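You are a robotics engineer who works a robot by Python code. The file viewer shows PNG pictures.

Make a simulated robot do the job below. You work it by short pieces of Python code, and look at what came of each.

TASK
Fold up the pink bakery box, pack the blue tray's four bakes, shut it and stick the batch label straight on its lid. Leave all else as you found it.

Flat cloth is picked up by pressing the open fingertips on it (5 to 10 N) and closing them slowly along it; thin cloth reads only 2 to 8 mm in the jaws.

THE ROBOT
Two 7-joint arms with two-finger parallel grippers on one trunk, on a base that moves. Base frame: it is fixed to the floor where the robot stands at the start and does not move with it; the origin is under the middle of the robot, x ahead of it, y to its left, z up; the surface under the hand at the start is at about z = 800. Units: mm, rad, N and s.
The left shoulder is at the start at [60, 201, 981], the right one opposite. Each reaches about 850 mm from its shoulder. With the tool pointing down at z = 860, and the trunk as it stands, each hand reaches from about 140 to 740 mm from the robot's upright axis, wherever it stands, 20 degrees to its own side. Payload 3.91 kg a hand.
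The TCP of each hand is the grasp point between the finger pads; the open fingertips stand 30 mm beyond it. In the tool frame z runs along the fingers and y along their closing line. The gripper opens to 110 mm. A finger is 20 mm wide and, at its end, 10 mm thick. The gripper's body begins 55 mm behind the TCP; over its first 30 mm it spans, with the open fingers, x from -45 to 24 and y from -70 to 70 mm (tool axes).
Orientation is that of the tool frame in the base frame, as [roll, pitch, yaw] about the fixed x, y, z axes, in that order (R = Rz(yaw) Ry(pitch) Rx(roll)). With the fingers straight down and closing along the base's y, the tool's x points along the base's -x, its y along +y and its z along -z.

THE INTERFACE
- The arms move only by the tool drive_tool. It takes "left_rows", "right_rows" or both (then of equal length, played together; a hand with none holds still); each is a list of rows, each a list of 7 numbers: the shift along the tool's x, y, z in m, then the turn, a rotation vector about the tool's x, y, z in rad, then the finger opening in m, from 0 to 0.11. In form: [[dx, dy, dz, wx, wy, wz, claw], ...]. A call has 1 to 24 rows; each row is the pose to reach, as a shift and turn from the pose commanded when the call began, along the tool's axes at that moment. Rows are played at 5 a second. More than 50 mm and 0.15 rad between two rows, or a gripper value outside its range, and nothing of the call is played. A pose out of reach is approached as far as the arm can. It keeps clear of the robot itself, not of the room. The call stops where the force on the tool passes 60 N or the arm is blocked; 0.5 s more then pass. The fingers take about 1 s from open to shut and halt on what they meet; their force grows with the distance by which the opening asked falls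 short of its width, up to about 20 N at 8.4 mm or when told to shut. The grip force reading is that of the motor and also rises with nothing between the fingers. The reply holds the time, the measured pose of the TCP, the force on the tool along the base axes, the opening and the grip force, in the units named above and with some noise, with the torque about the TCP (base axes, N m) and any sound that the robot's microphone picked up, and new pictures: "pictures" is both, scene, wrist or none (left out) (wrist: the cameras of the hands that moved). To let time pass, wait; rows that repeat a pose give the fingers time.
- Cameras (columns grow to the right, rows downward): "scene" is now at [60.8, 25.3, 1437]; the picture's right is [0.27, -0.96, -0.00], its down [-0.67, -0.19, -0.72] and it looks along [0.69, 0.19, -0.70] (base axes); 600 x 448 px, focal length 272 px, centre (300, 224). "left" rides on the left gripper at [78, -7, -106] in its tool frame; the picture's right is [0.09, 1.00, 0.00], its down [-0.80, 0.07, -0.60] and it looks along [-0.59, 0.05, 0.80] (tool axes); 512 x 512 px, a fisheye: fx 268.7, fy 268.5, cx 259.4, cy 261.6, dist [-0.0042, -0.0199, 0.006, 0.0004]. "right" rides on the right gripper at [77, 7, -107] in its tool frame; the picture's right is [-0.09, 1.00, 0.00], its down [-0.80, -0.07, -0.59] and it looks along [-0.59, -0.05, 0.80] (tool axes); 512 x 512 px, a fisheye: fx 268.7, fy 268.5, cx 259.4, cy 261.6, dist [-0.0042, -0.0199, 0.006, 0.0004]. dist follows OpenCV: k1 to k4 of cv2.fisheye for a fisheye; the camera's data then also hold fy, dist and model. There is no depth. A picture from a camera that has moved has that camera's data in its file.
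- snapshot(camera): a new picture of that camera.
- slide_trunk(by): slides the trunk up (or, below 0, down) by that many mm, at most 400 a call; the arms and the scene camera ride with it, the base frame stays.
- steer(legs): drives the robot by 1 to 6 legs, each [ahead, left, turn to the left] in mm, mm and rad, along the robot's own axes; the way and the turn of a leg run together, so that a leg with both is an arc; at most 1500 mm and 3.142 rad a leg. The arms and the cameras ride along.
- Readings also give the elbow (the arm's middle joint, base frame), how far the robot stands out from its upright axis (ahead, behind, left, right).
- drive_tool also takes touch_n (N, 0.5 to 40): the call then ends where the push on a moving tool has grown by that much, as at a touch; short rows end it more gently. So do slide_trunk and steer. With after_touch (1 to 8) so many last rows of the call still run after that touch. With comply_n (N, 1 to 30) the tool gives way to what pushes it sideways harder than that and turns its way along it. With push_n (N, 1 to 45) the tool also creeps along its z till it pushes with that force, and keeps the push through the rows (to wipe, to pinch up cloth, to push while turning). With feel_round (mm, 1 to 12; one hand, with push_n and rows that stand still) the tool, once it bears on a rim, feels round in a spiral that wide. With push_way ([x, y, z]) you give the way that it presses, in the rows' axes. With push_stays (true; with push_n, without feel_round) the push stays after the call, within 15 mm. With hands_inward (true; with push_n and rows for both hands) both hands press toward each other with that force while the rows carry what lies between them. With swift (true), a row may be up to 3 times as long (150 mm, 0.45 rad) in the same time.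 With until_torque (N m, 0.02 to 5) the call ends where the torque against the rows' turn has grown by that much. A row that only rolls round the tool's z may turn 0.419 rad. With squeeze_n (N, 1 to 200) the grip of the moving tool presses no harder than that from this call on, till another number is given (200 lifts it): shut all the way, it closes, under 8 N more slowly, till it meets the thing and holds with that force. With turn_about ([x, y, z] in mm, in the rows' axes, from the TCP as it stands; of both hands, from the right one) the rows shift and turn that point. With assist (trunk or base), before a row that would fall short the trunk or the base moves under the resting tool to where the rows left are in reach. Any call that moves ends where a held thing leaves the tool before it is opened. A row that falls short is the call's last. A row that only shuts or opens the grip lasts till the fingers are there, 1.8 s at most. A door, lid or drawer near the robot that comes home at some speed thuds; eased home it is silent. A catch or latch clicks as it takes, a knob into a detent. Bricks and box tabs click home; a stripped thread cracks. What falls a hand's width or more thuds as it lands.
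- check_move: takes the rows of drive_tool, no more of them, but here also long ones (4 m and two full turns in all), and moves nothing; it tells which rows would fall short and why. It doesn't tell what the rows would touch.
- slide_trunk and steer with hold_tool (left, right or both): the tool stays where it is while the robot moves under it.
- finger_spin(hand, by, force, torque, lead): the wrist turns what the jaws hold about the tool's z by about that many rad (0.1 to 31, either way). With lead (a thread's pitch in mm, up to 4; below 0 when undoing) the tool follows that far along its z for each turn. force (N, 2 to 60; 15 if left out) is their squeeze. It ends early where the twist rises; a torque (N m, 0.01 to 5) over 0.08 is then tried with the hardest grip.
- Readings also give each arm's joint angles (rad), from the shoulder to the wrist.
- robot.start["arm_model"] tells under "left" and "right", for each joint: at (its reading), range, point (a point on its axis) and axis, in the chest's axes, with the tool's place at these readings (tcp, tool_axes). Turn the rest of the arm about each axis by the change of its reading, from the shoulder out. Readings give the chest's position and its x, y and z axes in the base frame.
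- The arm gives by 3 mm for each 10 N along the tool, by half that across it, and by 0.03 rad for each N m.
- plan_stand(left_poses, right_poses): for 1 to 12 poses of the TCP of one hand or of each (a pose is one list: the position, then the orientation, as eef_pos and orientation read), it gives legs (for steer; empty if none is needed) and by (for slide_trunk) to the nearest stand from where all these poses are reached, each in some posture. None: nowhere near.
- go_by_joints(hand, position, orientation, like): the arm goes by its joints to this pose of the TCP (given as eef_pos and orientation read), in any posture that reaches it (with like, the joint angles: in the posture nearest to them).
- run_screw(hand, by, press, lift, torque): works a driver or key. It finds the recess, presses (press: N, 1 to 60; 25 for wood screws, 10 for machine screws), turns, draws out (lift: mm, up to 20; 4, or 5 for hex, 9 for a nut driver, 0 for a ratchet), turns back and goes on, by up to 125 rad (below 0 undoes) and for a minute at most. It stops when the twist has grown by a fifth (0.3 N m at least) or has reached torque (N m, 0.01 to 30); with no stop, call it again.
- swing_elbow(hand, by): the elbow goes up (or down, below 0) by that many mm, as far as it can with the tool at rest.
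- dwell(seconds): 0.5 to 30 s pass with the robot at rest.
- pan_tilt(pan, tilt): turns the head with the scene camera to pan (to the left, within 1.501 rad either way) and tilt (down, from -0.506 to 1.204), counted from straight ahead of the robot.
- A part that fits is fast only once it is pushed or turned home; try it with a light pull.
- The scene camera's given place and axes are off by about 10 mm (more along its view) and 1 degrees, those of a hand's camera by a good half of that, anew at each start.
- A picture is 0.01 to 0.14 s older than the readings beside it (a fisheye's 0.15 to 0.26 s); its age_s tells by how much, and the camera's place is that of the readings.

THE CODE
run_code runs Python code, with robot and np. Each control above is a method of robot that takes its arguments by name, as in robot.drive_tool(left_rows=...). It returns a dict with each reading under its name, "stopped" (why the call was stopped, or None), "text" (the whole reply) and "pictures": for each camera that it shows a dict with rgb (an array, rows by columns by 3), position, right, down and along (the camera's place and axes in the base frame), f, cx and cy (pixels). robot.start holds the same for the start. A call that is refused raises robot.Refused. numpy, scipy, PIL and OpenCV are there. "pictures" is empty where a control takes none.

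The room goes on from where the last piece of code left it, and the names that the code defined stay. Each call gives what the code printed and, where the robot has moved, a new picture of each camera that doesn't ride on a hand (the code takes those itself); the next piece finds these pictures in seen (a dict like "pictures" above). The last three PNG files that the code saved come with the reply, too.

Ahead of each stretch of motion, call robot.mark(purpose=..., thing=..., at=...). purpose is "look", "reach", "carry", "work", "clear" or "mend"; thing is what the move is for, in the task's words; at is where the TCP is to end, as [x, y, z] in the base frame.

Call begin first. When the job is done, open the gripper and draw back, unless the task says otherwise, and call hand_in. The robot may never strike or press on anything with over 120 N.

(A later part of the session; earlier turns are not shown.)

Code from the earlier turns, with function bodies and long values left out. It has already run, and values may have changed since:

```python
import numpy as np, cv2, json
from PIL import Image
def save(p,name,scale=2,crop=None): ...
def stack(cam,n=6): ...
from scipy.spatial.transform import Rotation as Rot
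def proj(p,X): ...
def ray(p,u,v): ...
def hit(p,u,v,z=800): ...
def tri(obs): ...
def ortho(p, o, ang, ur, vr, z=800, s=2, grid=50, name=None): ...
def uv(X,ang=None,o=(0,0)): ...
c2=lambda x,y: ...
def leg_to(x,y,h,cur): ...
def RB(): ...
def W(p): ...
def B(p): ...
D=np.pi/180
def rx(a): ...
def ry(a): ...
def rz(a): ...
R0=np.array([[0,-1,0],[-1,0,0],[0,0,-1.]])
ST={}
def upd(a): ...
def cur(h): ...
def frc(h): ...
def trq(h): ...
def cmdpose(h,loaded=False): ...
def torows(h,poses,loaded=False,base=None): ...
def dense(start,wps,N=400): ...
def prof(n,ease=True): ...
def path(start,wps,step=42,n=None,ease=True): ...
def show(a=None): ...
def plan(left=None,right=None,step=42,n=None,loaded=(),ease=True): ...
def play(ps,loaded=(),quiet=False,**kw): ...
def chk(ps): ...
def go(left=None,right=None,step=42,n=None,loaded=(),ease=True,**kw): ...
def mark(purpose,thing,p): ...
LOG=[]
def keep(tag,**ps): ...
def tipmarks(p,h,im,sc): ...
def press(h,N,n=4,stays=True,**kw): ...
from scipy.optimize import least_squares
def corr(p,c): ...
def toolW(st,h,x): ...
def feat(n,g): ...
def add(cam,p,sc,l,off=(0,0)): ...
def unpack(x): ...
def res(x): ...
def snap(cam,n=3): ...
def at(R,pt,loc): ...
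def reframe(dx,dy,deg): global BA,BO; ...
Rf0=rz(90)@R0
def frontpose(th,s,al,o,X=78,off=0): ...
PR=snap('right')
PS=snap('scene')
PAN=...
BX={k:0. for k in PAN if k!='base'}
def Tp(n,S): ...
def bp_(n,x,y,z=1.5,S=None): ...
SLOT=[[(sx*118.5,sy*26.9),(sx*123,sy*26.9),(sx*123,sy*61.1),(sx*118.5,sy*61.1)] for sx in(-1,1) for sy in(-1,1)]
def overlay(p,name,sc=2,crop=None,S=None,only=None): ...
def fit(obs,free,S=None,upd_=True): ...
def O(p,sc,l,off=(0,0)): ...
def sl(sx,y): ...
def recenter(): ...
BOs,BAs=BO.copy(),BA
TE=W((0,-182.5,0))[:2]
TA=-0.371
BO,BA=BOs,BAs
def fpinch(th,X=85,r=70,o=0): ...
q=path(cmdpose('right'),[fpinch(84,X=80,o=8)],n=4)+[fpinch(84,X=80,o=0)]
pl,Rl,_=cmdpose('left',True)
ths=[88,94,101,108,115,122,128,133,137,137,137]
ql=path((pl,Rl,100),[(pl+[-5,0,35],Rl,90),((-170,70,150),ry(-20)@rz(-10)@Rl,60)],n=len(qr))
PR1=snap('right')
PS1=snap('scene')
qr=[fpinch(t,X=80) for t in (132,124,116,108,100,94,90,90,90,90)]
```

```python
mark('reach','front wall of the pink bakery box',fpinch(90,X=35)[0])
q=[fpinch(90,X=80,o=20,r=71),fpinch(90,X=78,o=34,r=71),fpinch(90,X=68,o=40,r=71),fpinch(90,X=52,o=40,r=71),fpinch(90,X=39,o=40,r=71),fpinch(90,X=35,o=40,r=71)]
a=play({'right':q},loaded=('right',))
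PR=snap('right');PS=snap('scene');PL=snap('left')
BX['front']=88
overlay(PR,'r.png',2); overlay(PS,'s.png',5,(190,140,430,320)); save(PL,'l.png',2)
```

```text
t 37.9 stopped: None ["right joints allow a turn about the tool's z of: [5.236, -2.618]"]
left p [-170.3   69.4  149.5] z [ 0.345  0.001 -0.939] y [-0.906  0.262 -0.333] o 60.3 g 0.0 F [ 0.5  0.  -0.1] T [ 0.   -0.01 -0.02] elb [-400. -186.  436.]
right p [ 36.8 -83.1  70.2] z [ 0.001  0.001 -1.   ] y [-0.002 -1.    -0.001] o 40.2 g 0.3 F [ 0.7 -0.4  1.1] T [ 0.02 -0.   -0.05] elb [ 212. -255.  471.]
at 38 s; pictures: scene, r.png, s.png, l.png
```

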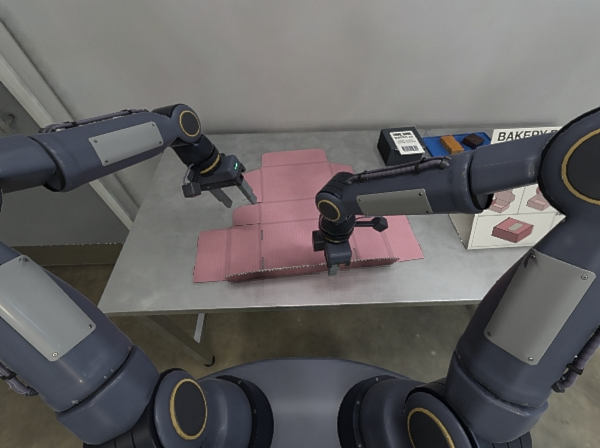

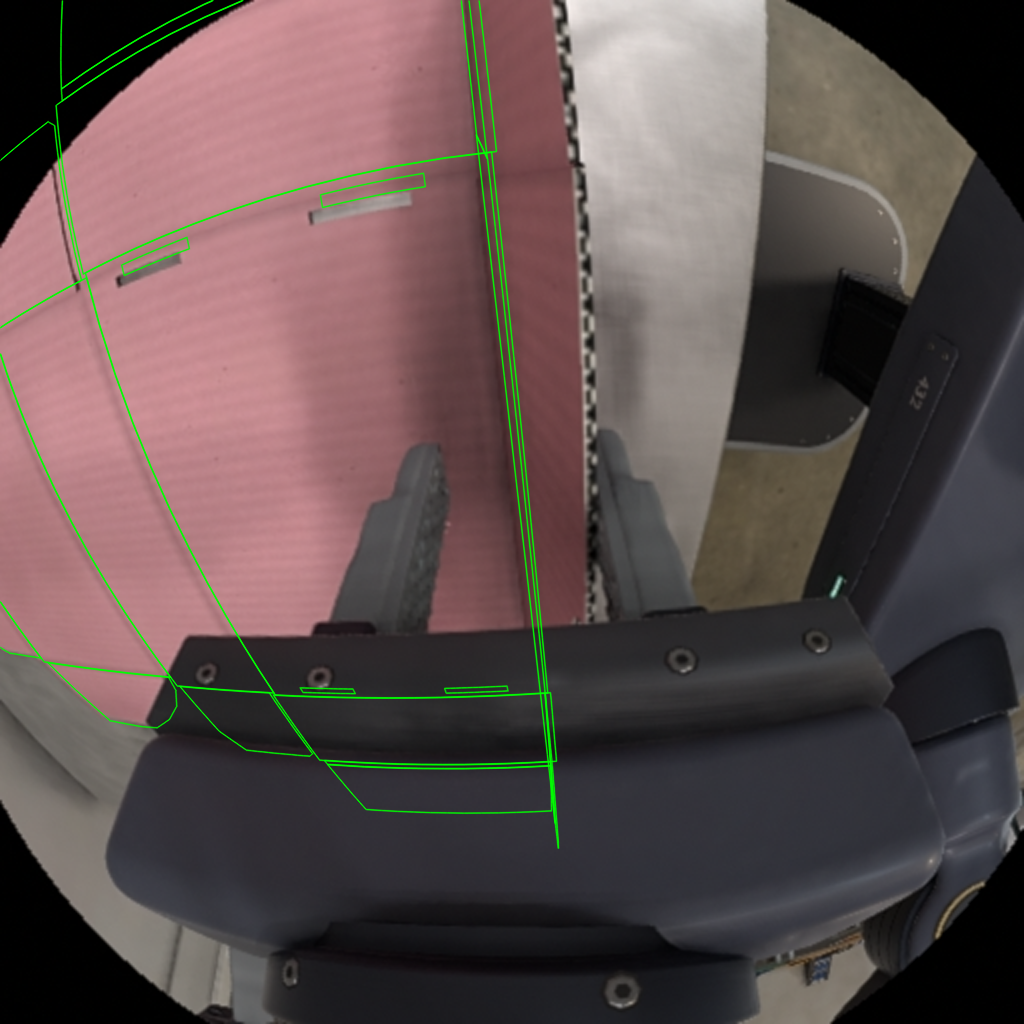

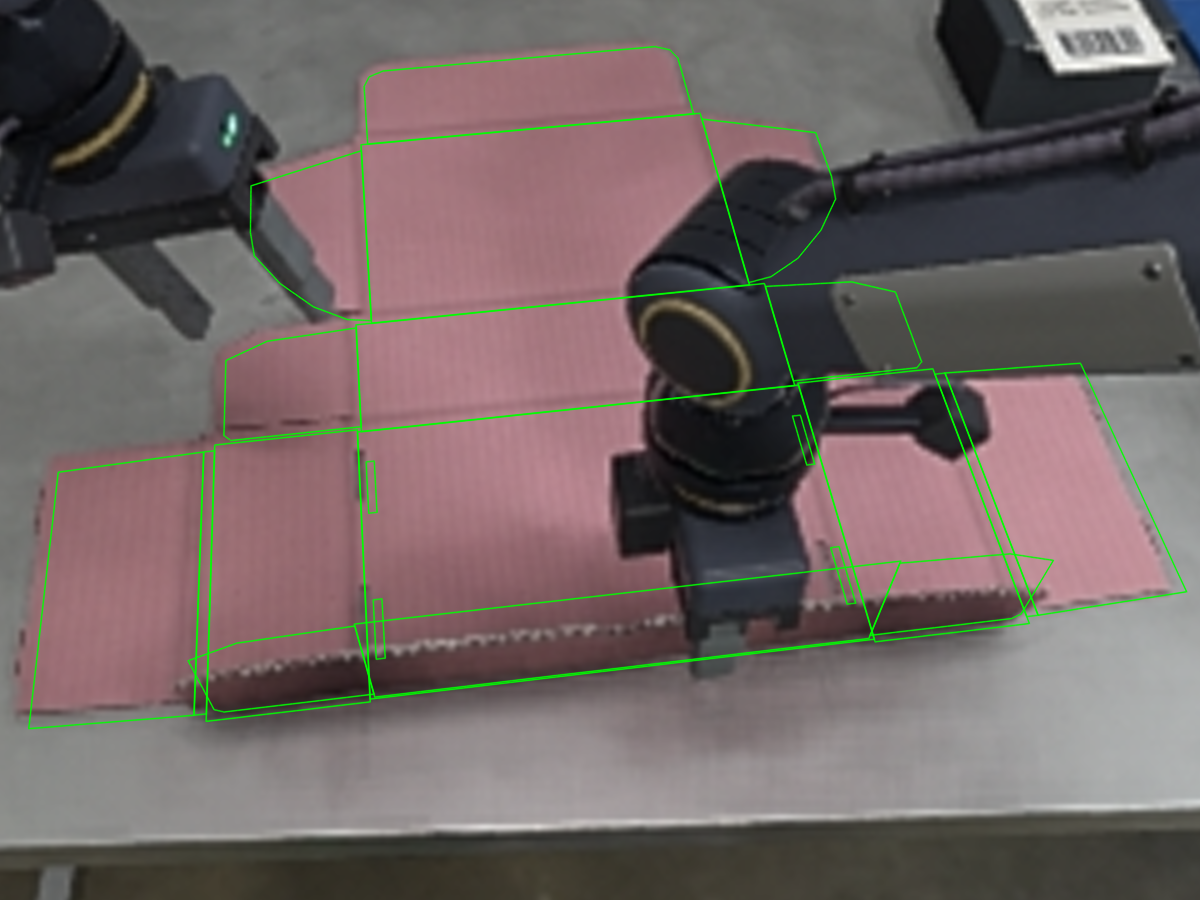

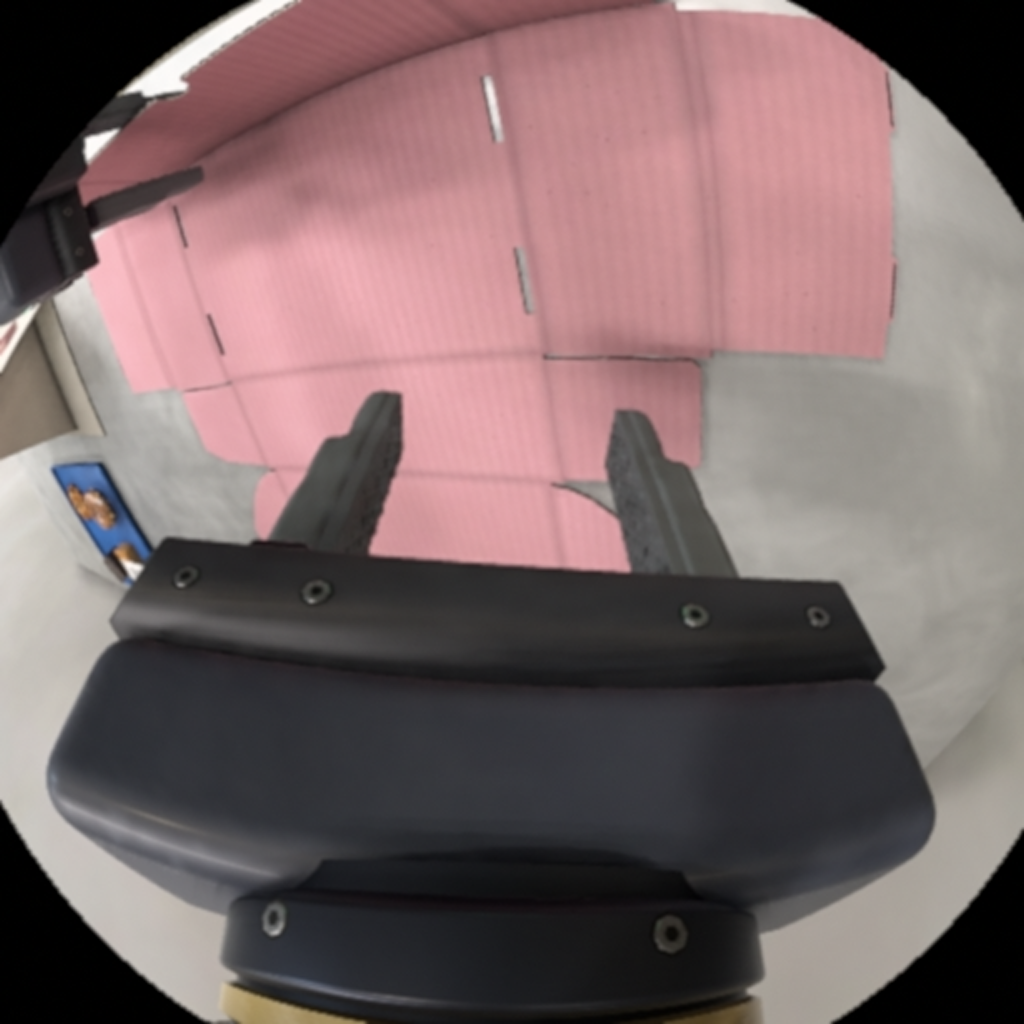

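```python
BX['front']=75
fit(O(PR,2,[(sl(1,-61.1),411,199),(sl(1,-26.9),310,218),(sl(1,26.9),180,258),(sl(1,61.1),118,282),(('front',124.8,-162.4),569,166)])
 +O(PL,2,[(sl(-1,-61.1),486,76),(sl(-1,-26.9),498,141),(sl(-1,26.9),519,248),(sl(-1,61.1),529,312),(('innerL',-292.9,76.7),883,358),(sl(1,-61.1),176,207),(sl(1,61.1),222,353)]),['x','y','yaw','front'])
overlay(PL,'l.png',2)
```

```text
{'x': -6.1, 'y': 5.2, 'yaw': -0.5, 'front': 74.0} rms 1.11 max 1.9
at 38 s; pictures: l.png
```

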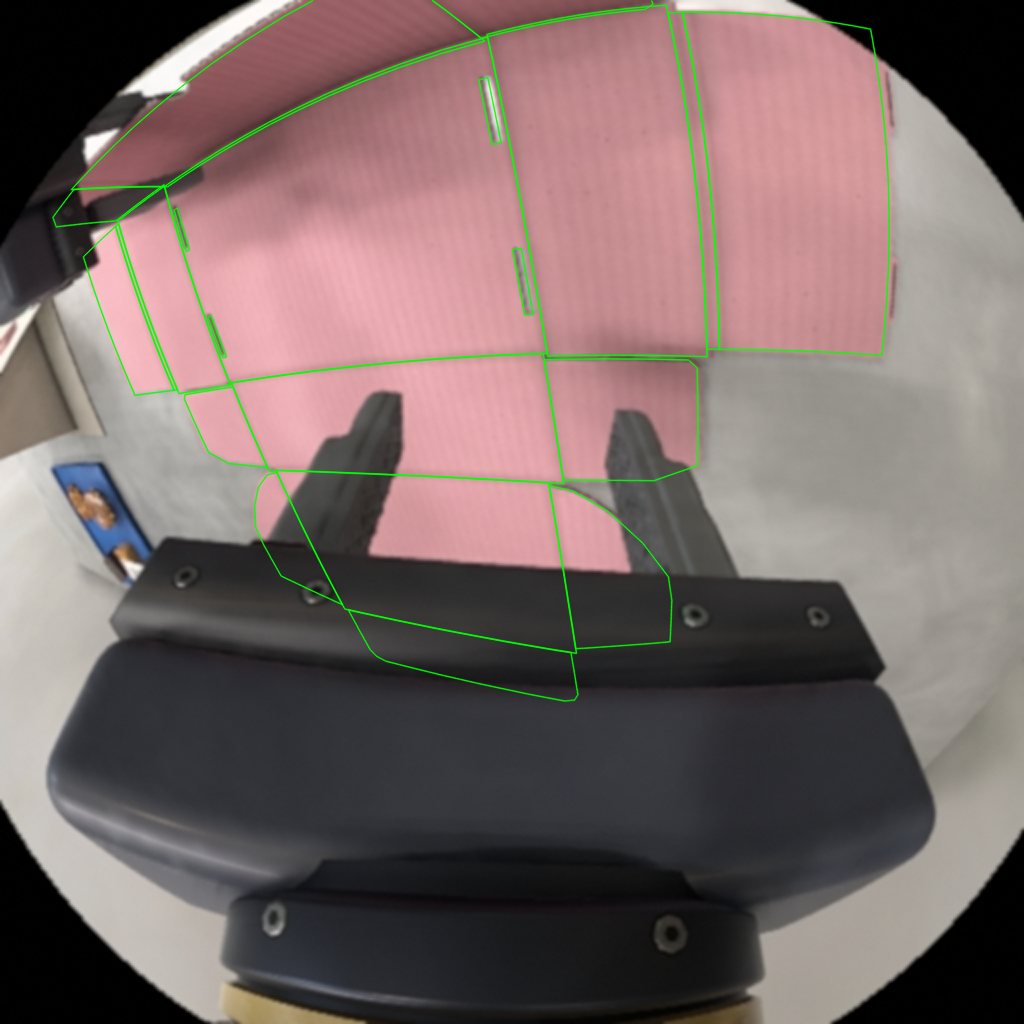

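```python
recenter(); BX['front']=73
Rl0=rz(-90)@R0
mark('reach','hold the base of the pink bakery box',(-58,41,33))
pr,Rr,_=cmdpose('right')
a=go(left=[((-85,48,105),ry(-5)@rz(-70)@R0,56),((-58,41,42),Rl0,54)],right=[((58,-87.5,92),Rf0,40)],step=40)
mark('work','hold the base of the pink bakery box',(-58,41,32))
a=press('left',25)
def fpush(th,r=62,X=58,o=40):
    t=th*D
    if th<90: return (np.array([X,-82.5-80*np.cos(t)-1.5+o/2,1.5+r+30]),Rf0,o)
    return (np.array([X,-82.5-r*np.cos(t)-1.5*np.sin(t)+o/2,1.5+r*np.sin(t)-1.5*np.cos(t)+30]),Rf0,o)
q=[fpush(t) for t in (77,85,95,106,118,130,141,151,160,166,170,172,172)]
chk({'right':q})
mark('work','front wall of the pink bakery box',q[-1][0])
a=play({'right':q})
PR=snap('right');PS=snap('scene');PL=snap('left')
save(PR,'r.png',2); save(PS,'s.png',5,(190,140,430,320)); save(PL,'l.png',2)
```

```text
t 41.1 stopped: None ["left joints allow a turn about the tool's z of: [2.618, -4.712]", "right joints allow a turn about the tool's z of: [5.236, -2.618]"]
left p [-58.5  41.1  42.1] z [ 0.007  0.002 -1.   ] y [-0.003  1.     0.002] o 54.3 g 0.1 F [ 0.1 -0.4 -0.5] T [-0.01 -0.    0.02] elb [-305. -101.  380.]
right p [ 58.5 -86.9  93.5] z [ 0.001  0.001 -1.   ] y [ 0.006 -1.    -0.001] o 40.1 g 0.0 F [ 1.  -0.4  0. ] T [-0.    0.01  0.01] elb [ 233. -275.  478.]
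t 42.4 stopped: None ["left joints allow a turn about the tool's z of: [2.618, -4.712]"]
left p [-57.8  41.9  31.8] z [ 0.006  0.003 -1.   ] y [-0.002  1.     0.003] o 54.3 g 0.0 F [-4.  -2.1 26.8] T [-0.2   0.1  -0.01] elb [-302.  -97.  376.]
right p [ 59.  -87.1  93.4] z [ 0.001  0.001 -1.   ] y [ 0.006 -1.    -0.001] o 40.1 g 0.1 F [-0.2  0.5 -0.1] T [ 0.02  0.01 -0.01] elb [ 234. -275.  476.]
13 rows; every row is in reach
t 45.2 stopped: None ["right joints allow a turn about the tool's z of: [2.793, -2.443]"]
left p [-57.7  41.9  31.8] z [ 0.005  0.003 -1.   ] y [-0.002  1.     0.003] o 54.3 g 0.1 F [-3.3  1.  24.5] T [-0.23  0.12 -0.03] elb [-302. -100.  373.]
right p [56.7 -2.2 50.5] z [ 0.005 -0.023 -1.   ] y [-0.004 -1.     0.023] o 42.0 g 3.1 F [ 4.6 -5.3 26.4] T [-0.76 -0.03  0.17] elb [ 214. -202.  431.]
at 45 s; pictures: scene, r.png, s.png, l.png
```

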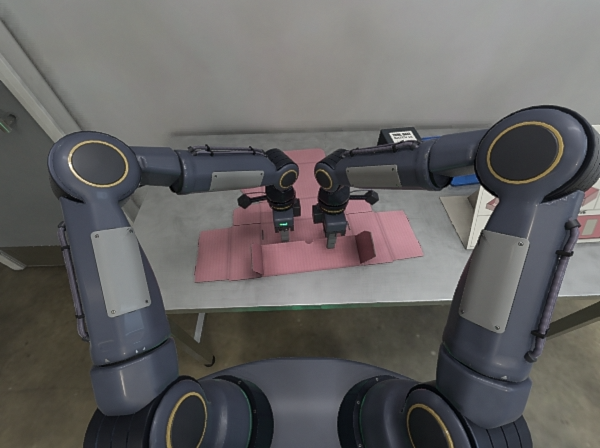

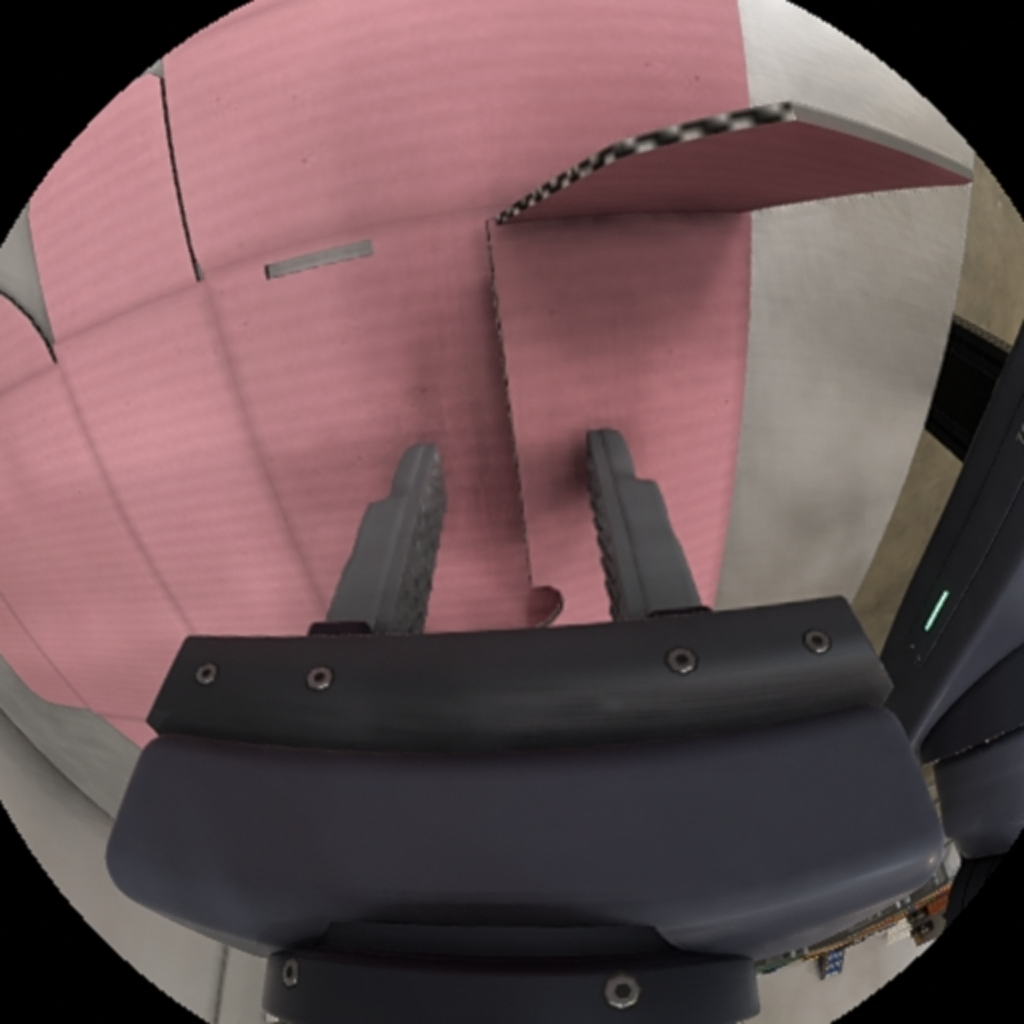

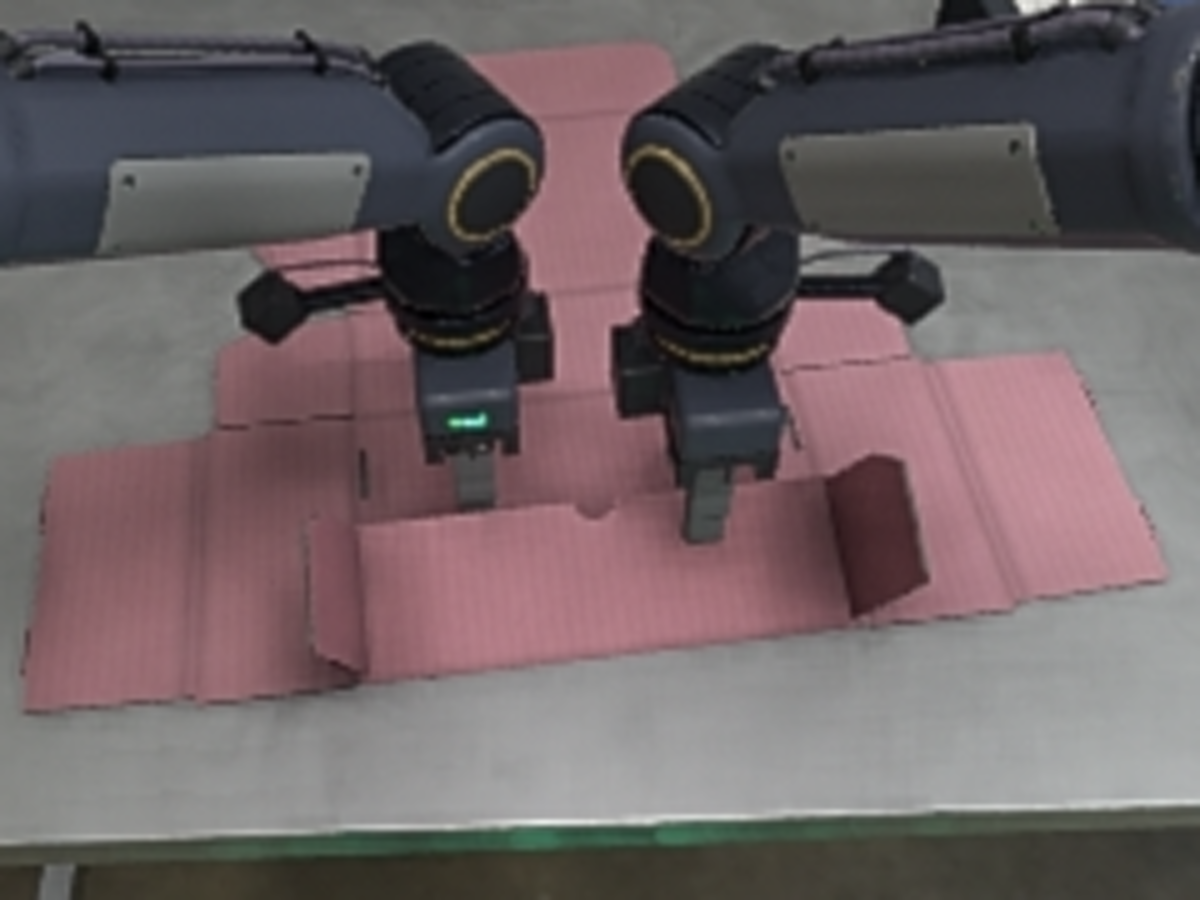

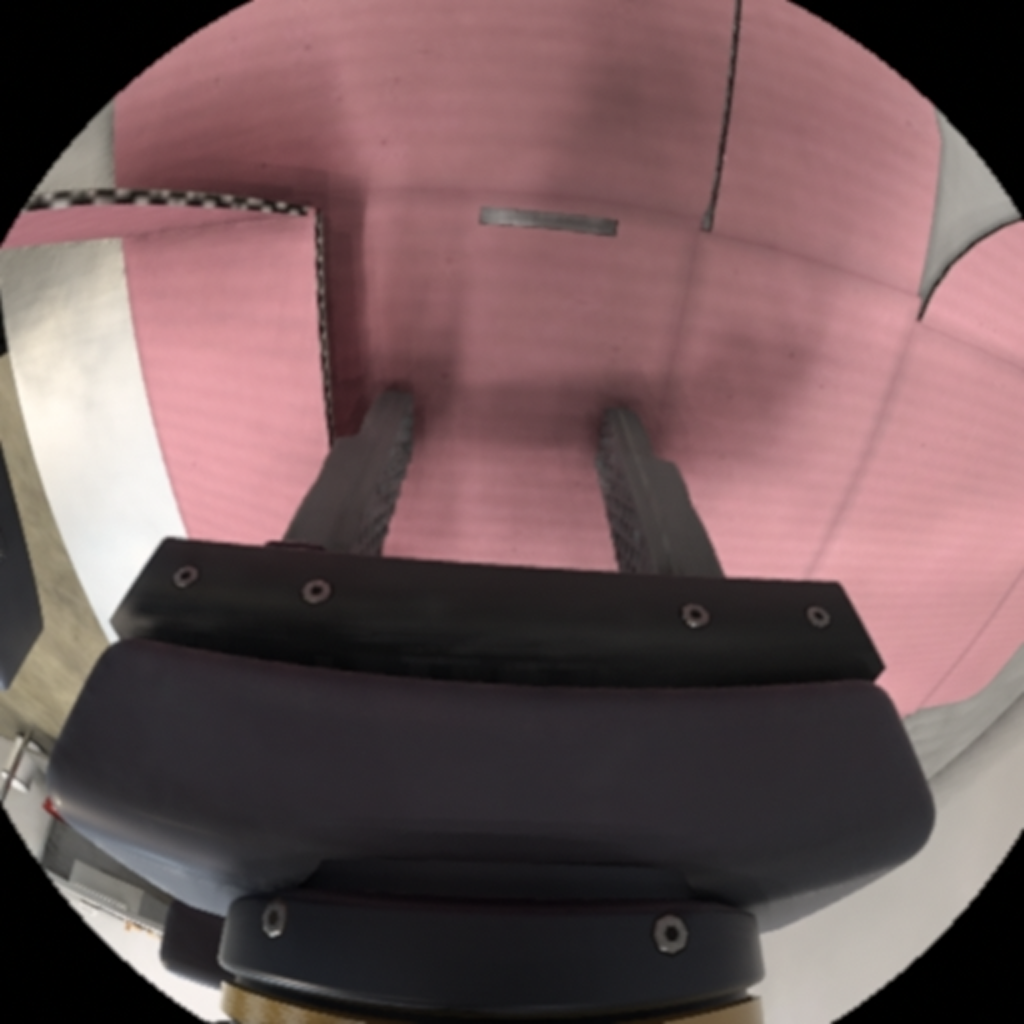

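```python
keep('over163',left=PL,right=PR,scene=PS)
q=[fpush(t) for t in (166,159,150,139,127,114,101,91)]+[(np.array([58,-76,93.5]),Rf0,40),(np.array([58,-84,93.5]),Rf0,40)]
mark('clear','front wall of the pink bakery box',q[-1][0])
a=play({'right':q},loaded=('right',))
PR=snap('right');PS=snap('scene');PL=snap('left')
save(PR,'r.png',2); save(PS,'s.png',5,(190,140,430,320)); save(PL,'l.png',2)
```

```text
t 48.4 stopped: None ["right joints allow a turn about the tool's z of: [5.236, -2.618]"]
left p [-57.7  41.9  31.8] z [ 0.005  0.001 -1.   ] y [-0.002  1.     0.001] o 54.3 g 0.0 F [-4.  -1.6 24.6] T [-0.14  0.12  0.02] elb [-302.  -98.  374.]
right p [ 59.4 -84.7  92.9] z [-0.001 -0.001 -1.   ] y [ 0.003 -1.     0.001] o 40.4 g 0.0 F [ 0.   0.  -0.1] T [0.   0.02 0.  ] elb [ 234. -274.  472.]
at 48 s; pictures: scene, r.png, s.png, l.png
```

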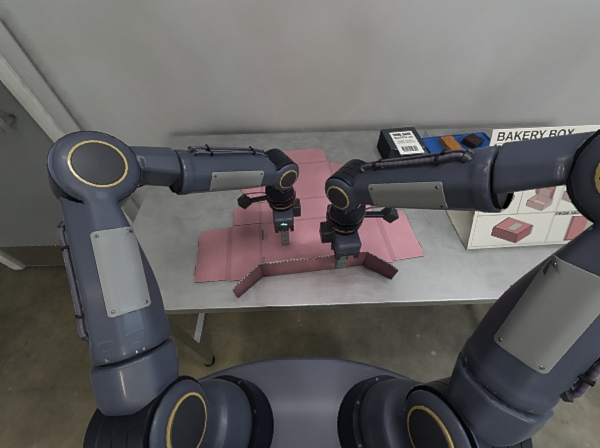

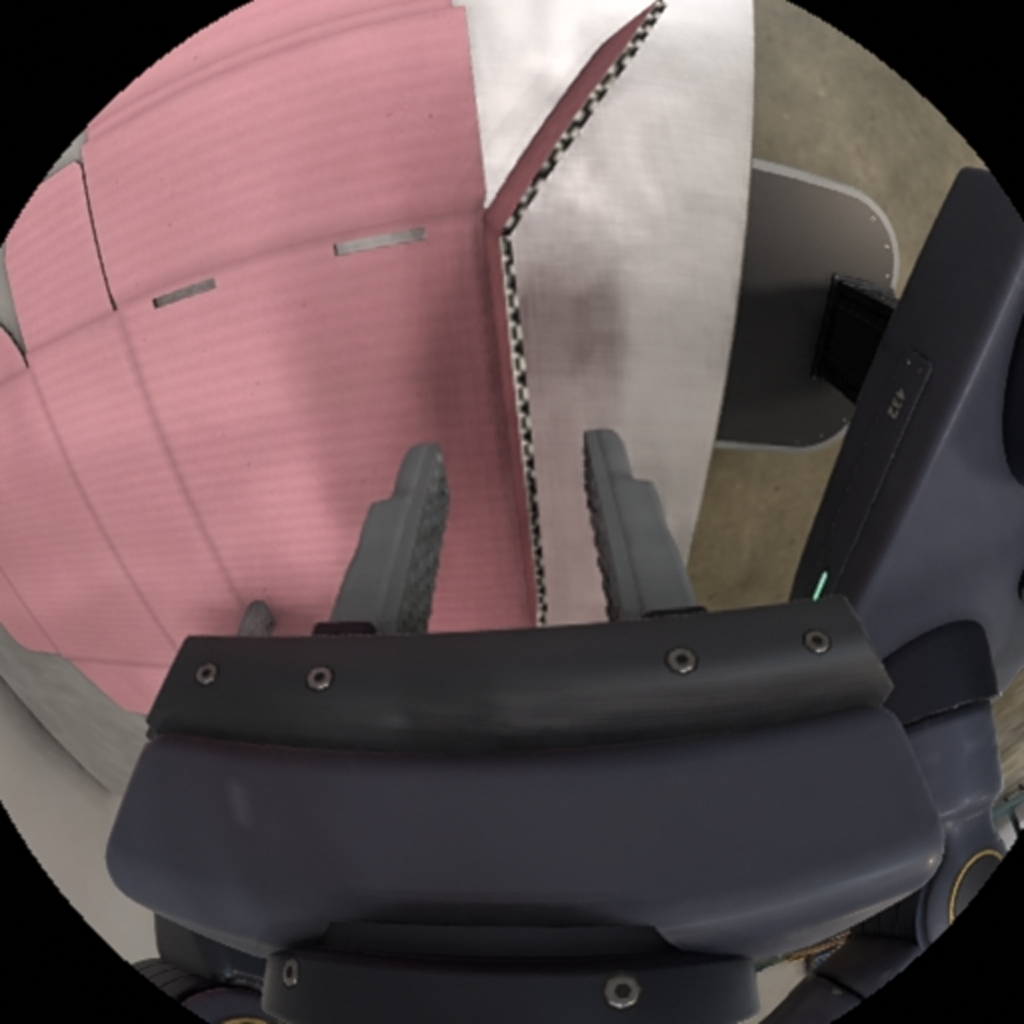

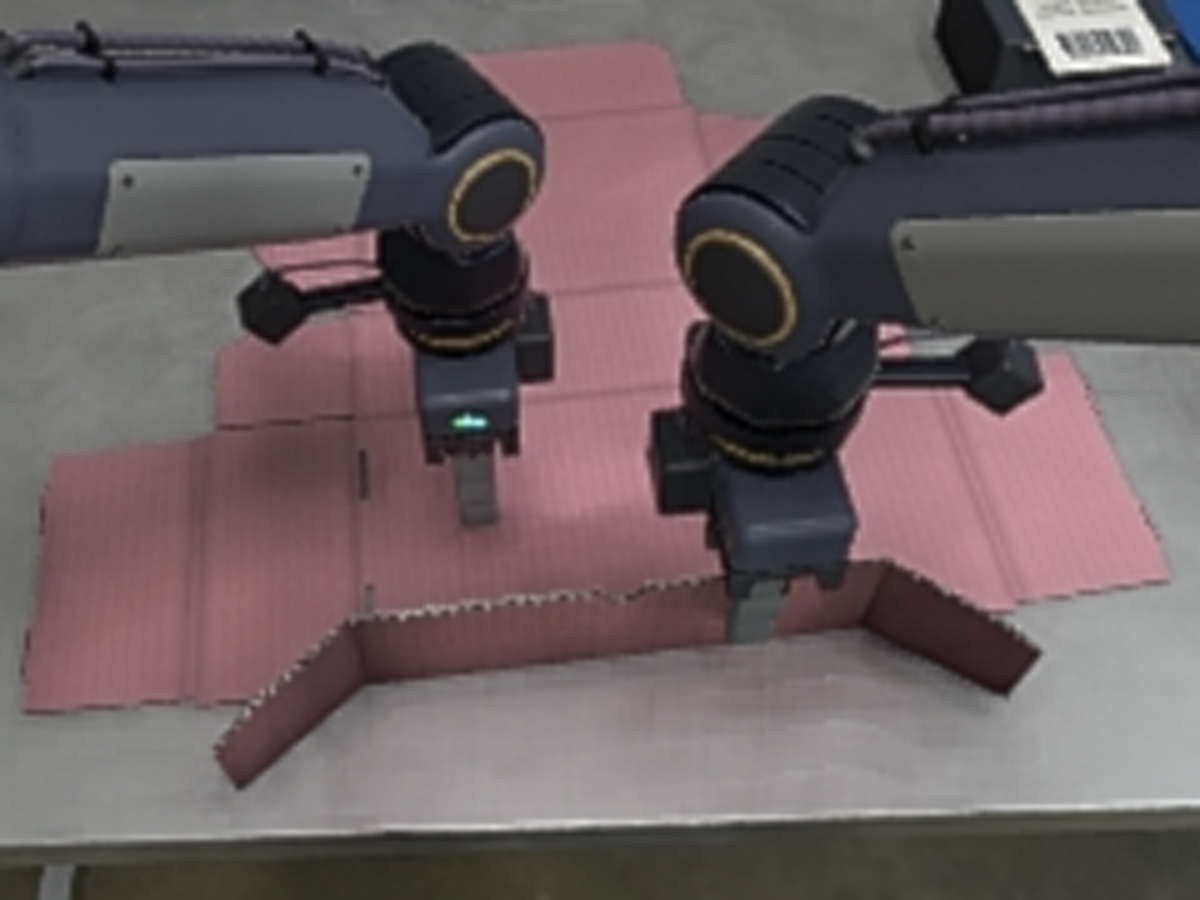

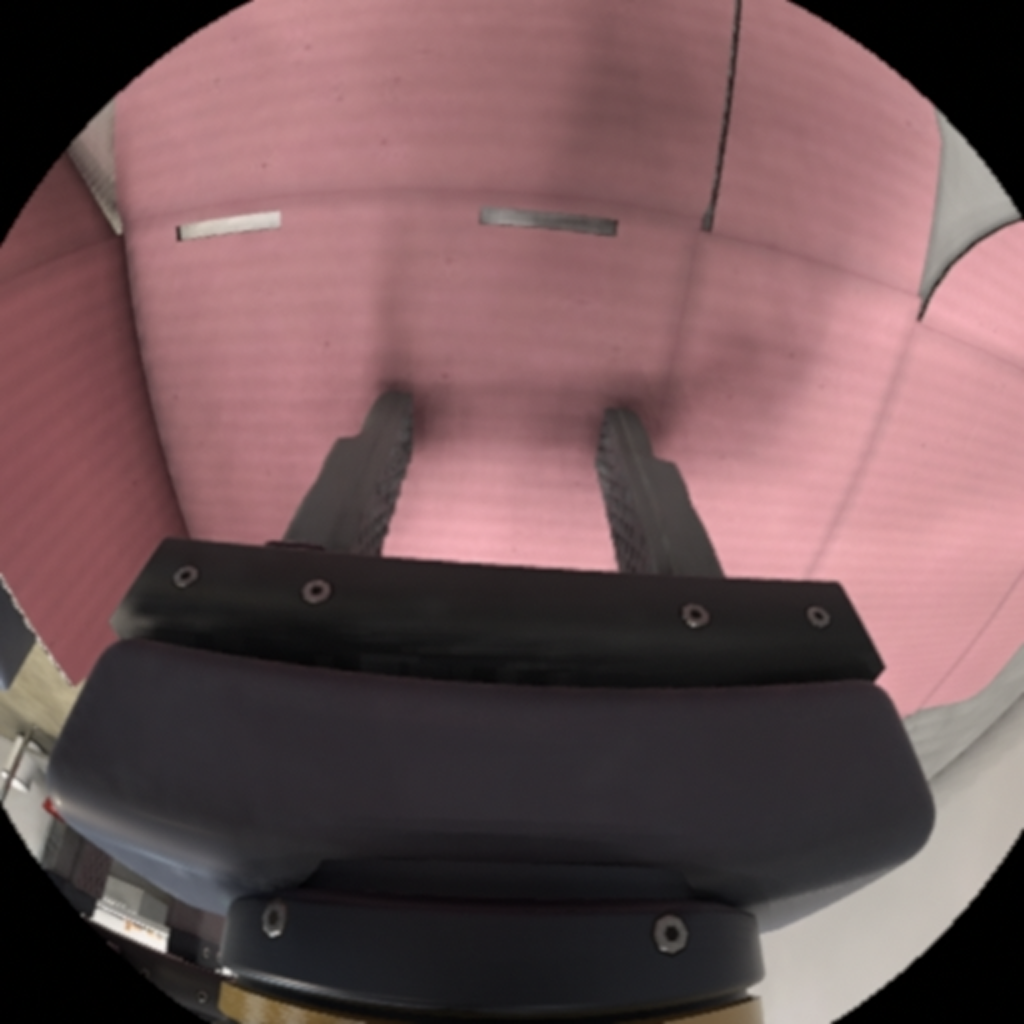

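```python
L=LOG[-1][1]
fit(O(L['right'],2,[(sl(1,26.9),372,247),(sl(1,61.1),266,272),(('front',124.8,-162.4,-1.5),492,222),(('earFR',202,-145.4,-1.5),792,122),(('earFR',202,-90,-1.5),970,182)])
 +O(L['left'],2,[(sl(-1,26.9),480,216),(sl(-1,61.1),617,227),(('front',-124.8,-162.4,-1.5),314,208)])
 +O(L['scene'],5,[(('earFL',-202,-90,0),312,645),(('earFR',202,-90,0),928,581),(('innerL',-292.9,-76.7),24,710),(('innerR',292.9,-76.7),1166,578)],(190,140)),['x','y','yaw','front','earFR','earFL'],dict(BX,front=160,earFR=-70,earFL=-70),False)
BX.update(front=85,earFR=-42,earFL=-42)
fit(O(PR,2,[(sl(1,-61.1),425,233),(sl(1,-26.9),334,251),(sl(1,26.9),214,285),(sl(1,61.1),154,304),(('front',124.8,-162.4,0),507,236),(('earFR',202,-145.4,0),662,2)])
 +O(PL,2,[(sl(-1,26.9),480,216),(sl(-1,61.1),617,227),(sl(-1,-26.9),281,218),(sl(-1,-61.1),178,234)])
 +O(PS,5,[(('earFL',-202,-145.4,0),217,752),(('earFR',202,-145.4,0),1040,651),(('front',-124.8,-162.4,0),349,621),(('innerL',-292.9,-76.7),24,710),(('innerR',292.9,-76.7),1166,578)],(190,140)),['x','y','yaw','front','earFR','earFL'])
overlay(PR,'r.png',2); overlay(PS,'s.png',5,(190,140,430,320))
```

```text
{'x': 1.5, 'y': 3.3, 'yaw': -0.1, 'front': 160.7, 'earFR': -75.1, 'earFL': -79.7} rms 1.2 max 3.3
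{'x': 0.9, 'y': 3.4, 'yaw': 0.0, 'front': 82.8, 'earFR': -36.3, 'earFL': -39.0} rms 0.91 max 2.3
at 48 s; pictures: r.png, s.png
```

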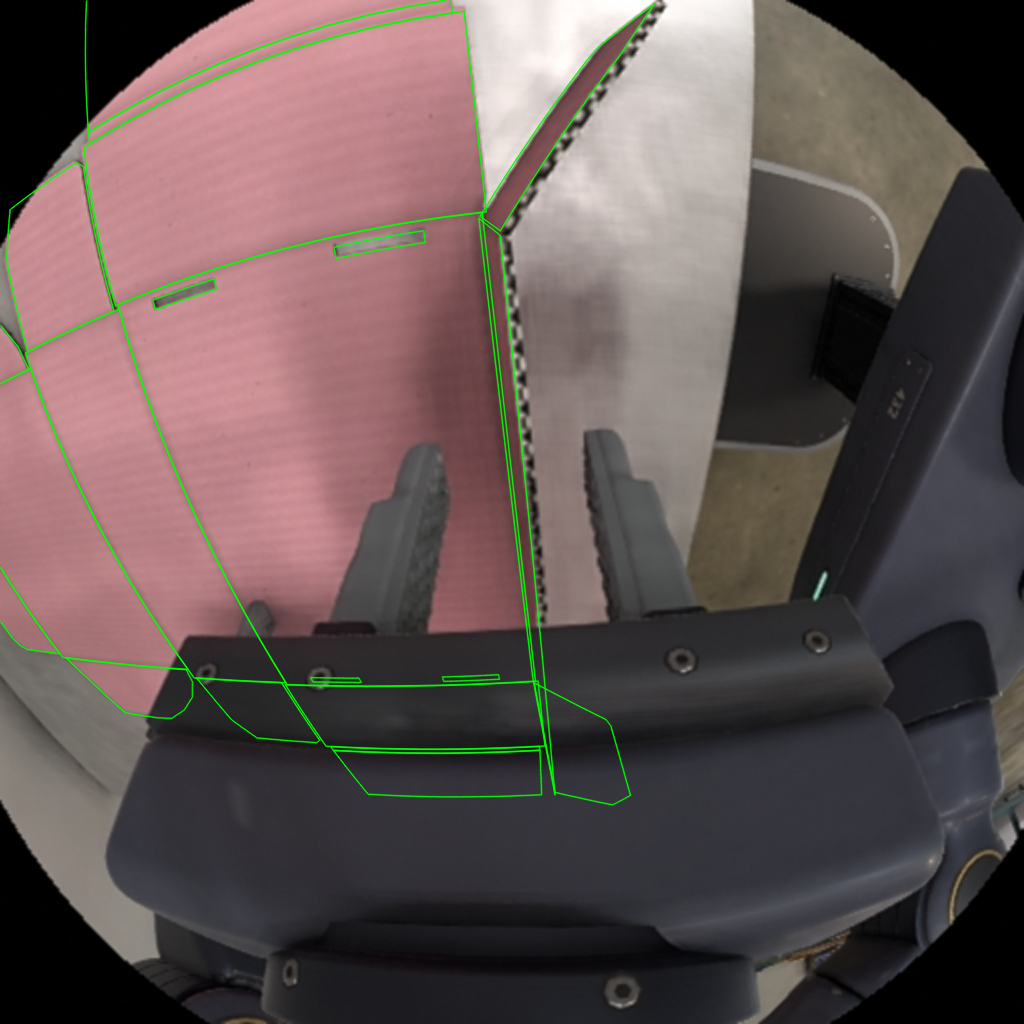

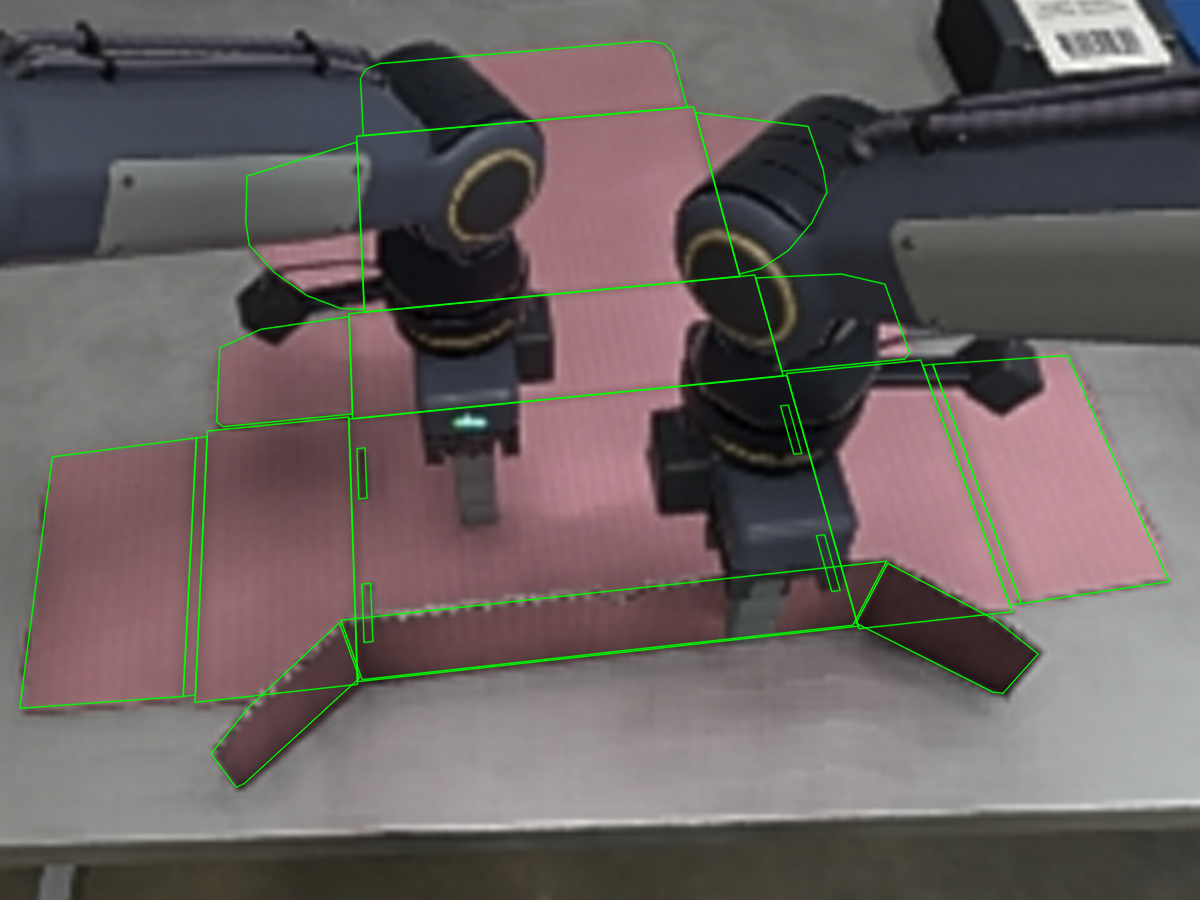

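```python
recenter()
mark('reach','front wall of the pink bakery box',fpinch(88,X=55)[0])
pl,Rl,_=cmdpose('left',True)
qr=path(cmdpose('right'),[fpinch(88,X=55,o=4)],n=4)+[fpinch(88,X=55,o=0)]*2
ql=path((pl,Rl,54),[(pl+[-6,2,40],Rl,45),((-120,50,120),ry(-15)@Rl0,20)],n=6)
a=play({'left':ql,'right':qr},loaded=('left',))
# frame at the table edge: front crease 38 mm beyond it
evT=np.array([np.cos(TA),np.sin(TA)]); euT=np.array([np.sin(TA),-np.cos(TA)])
print('box now: from edge',(BO-TE)@evT,'along',(BO-TE)@euT,'yaw',(BA-TA)/D)
BO=TE+44.5*evT+0*euT; BA=TA
show(); print('axis',B(ST['chest position']))
Rs=ry(-45)@Rl0
pR=fpinch(90,X=55)
ps=plan(right=[(pR[0]+[0,0,0.5],pR[1],0)],left=[(at(Rs,(-245,140,45),(0,0,30)),Rs,0)],step=30); chk(ps)
```

```text
t 49.9 stopped: None ["left joints allow a turn about the tool's z of: [2.443, -5.061]", "right joints allow a turn about the tool's z of: [5.236, -2.618]"]
left p [-120.7   48.4  118.3] z [ 0.255 -0.002 -0.967] y [-0.002  1.    -0.003] o 19.9 g 0.0 F [ 0.2 -0.  -0.7] T [-0.02  0.01  0.02] elb [-387. -159.  404.]
right p [ 54.7 -83.6  73.8] z [ 0.004  0.037 -0.999] y [ 0.005 -0.999 -0.037] o 2.7 g 20.5 F [2.2 0.  6.6] T [0.01 0.05 0.05] elb [ 224. -272.  473.]
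box now: from edge 167.09918687936337 along 5.692105509911631 yaw 4.985626238881408
left p [-118.7  160.3  118.3] z [ 0.254  0.02  -0.967] y [-0.088  0.996 -0.003] o 19.9 g 0.0 F [ 0.2 -0.  -0.7] T [-0.03  0.01  0.02] elb [-366.  -70.  404.]
right p [67.5 44.1 73.8] z [ 0.001  0.037 -0.999] y [ 0.092 -0.995 -0.037] o 2.7 g 20.5 F [2.2 0.2 6.6] T [0.   0.05 0.05] elb [ 253. -129.  473.]
axis [ -19.46769474 -338.42382483  182.2       ]
8 rows; every row is in reach
at 50 s; pictures: scene
```

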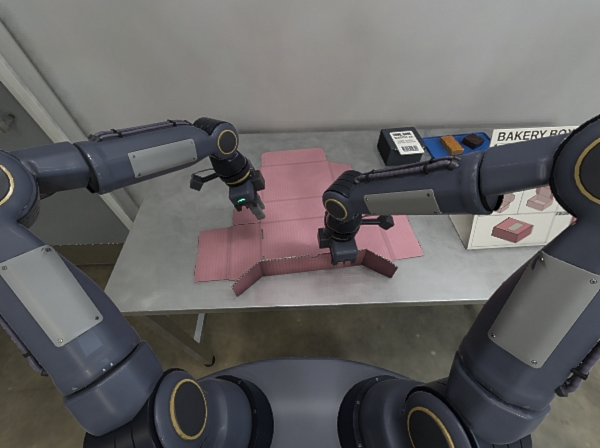

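```python
Rp=rx(1)@Rf0
qr=path(cmdpose('right',True),[((55,-83.6,74.6),Rp,0)],n=9)+[(np.array([55,-83.2,z]),Rp,0) for z in (71.5,68,65.5)]
ql=path(cmdpose('left'),[((-215,150,105),ry(-30)@Rl0,0),(at(Rs,(-232,135,16),(0,0,30)),Rs,0)],n=12)
chk({'left':ql,'right':qr})
mark('carry','pink bakery box to the table edge',qr[-1][0])
a=play({'left':ql,'right':qr},loaded=('right',))
PR=snap('right');PS=snap('scene');PL=snap('left')
BX.update(front=100,pitch=12,z=10,y=-1)
overlay(PR,'r.png',2); overlay(PS,'s.png',4,(150,150,450,370)); overlay(PL,'l.png',2)
```

```text
12 rows; every row is in reach
t 52.7 stopped: None ["left joints allow a turn about the tool's z of: [1.92, -5.411]", "right joints allow a turn about the tool's z of: [4.538, -3.142]"]
left p [-252.7  136.7   36.3] z [ 0.709 -0.001 -0.705] y [ 0.001  1.    -0.001] o 0.2 g 14.4 F [-0.4  0.6 -0.3] T [-0.02  0.02  0.  ] elb [-501. -133.  301.]
right p [ 54.1 -83.2  66.9] z [-0.005  0.015 -1.   ] y [-0.    -1.    -0.015] o 2.7 g 19.5 F [0.3 2.5 6.5] T [ 0.22 -0.17 -0.01] elb [ 252. -178.  495.]
at 53 s; pictures: scene, r.png, s.png, l.png
```

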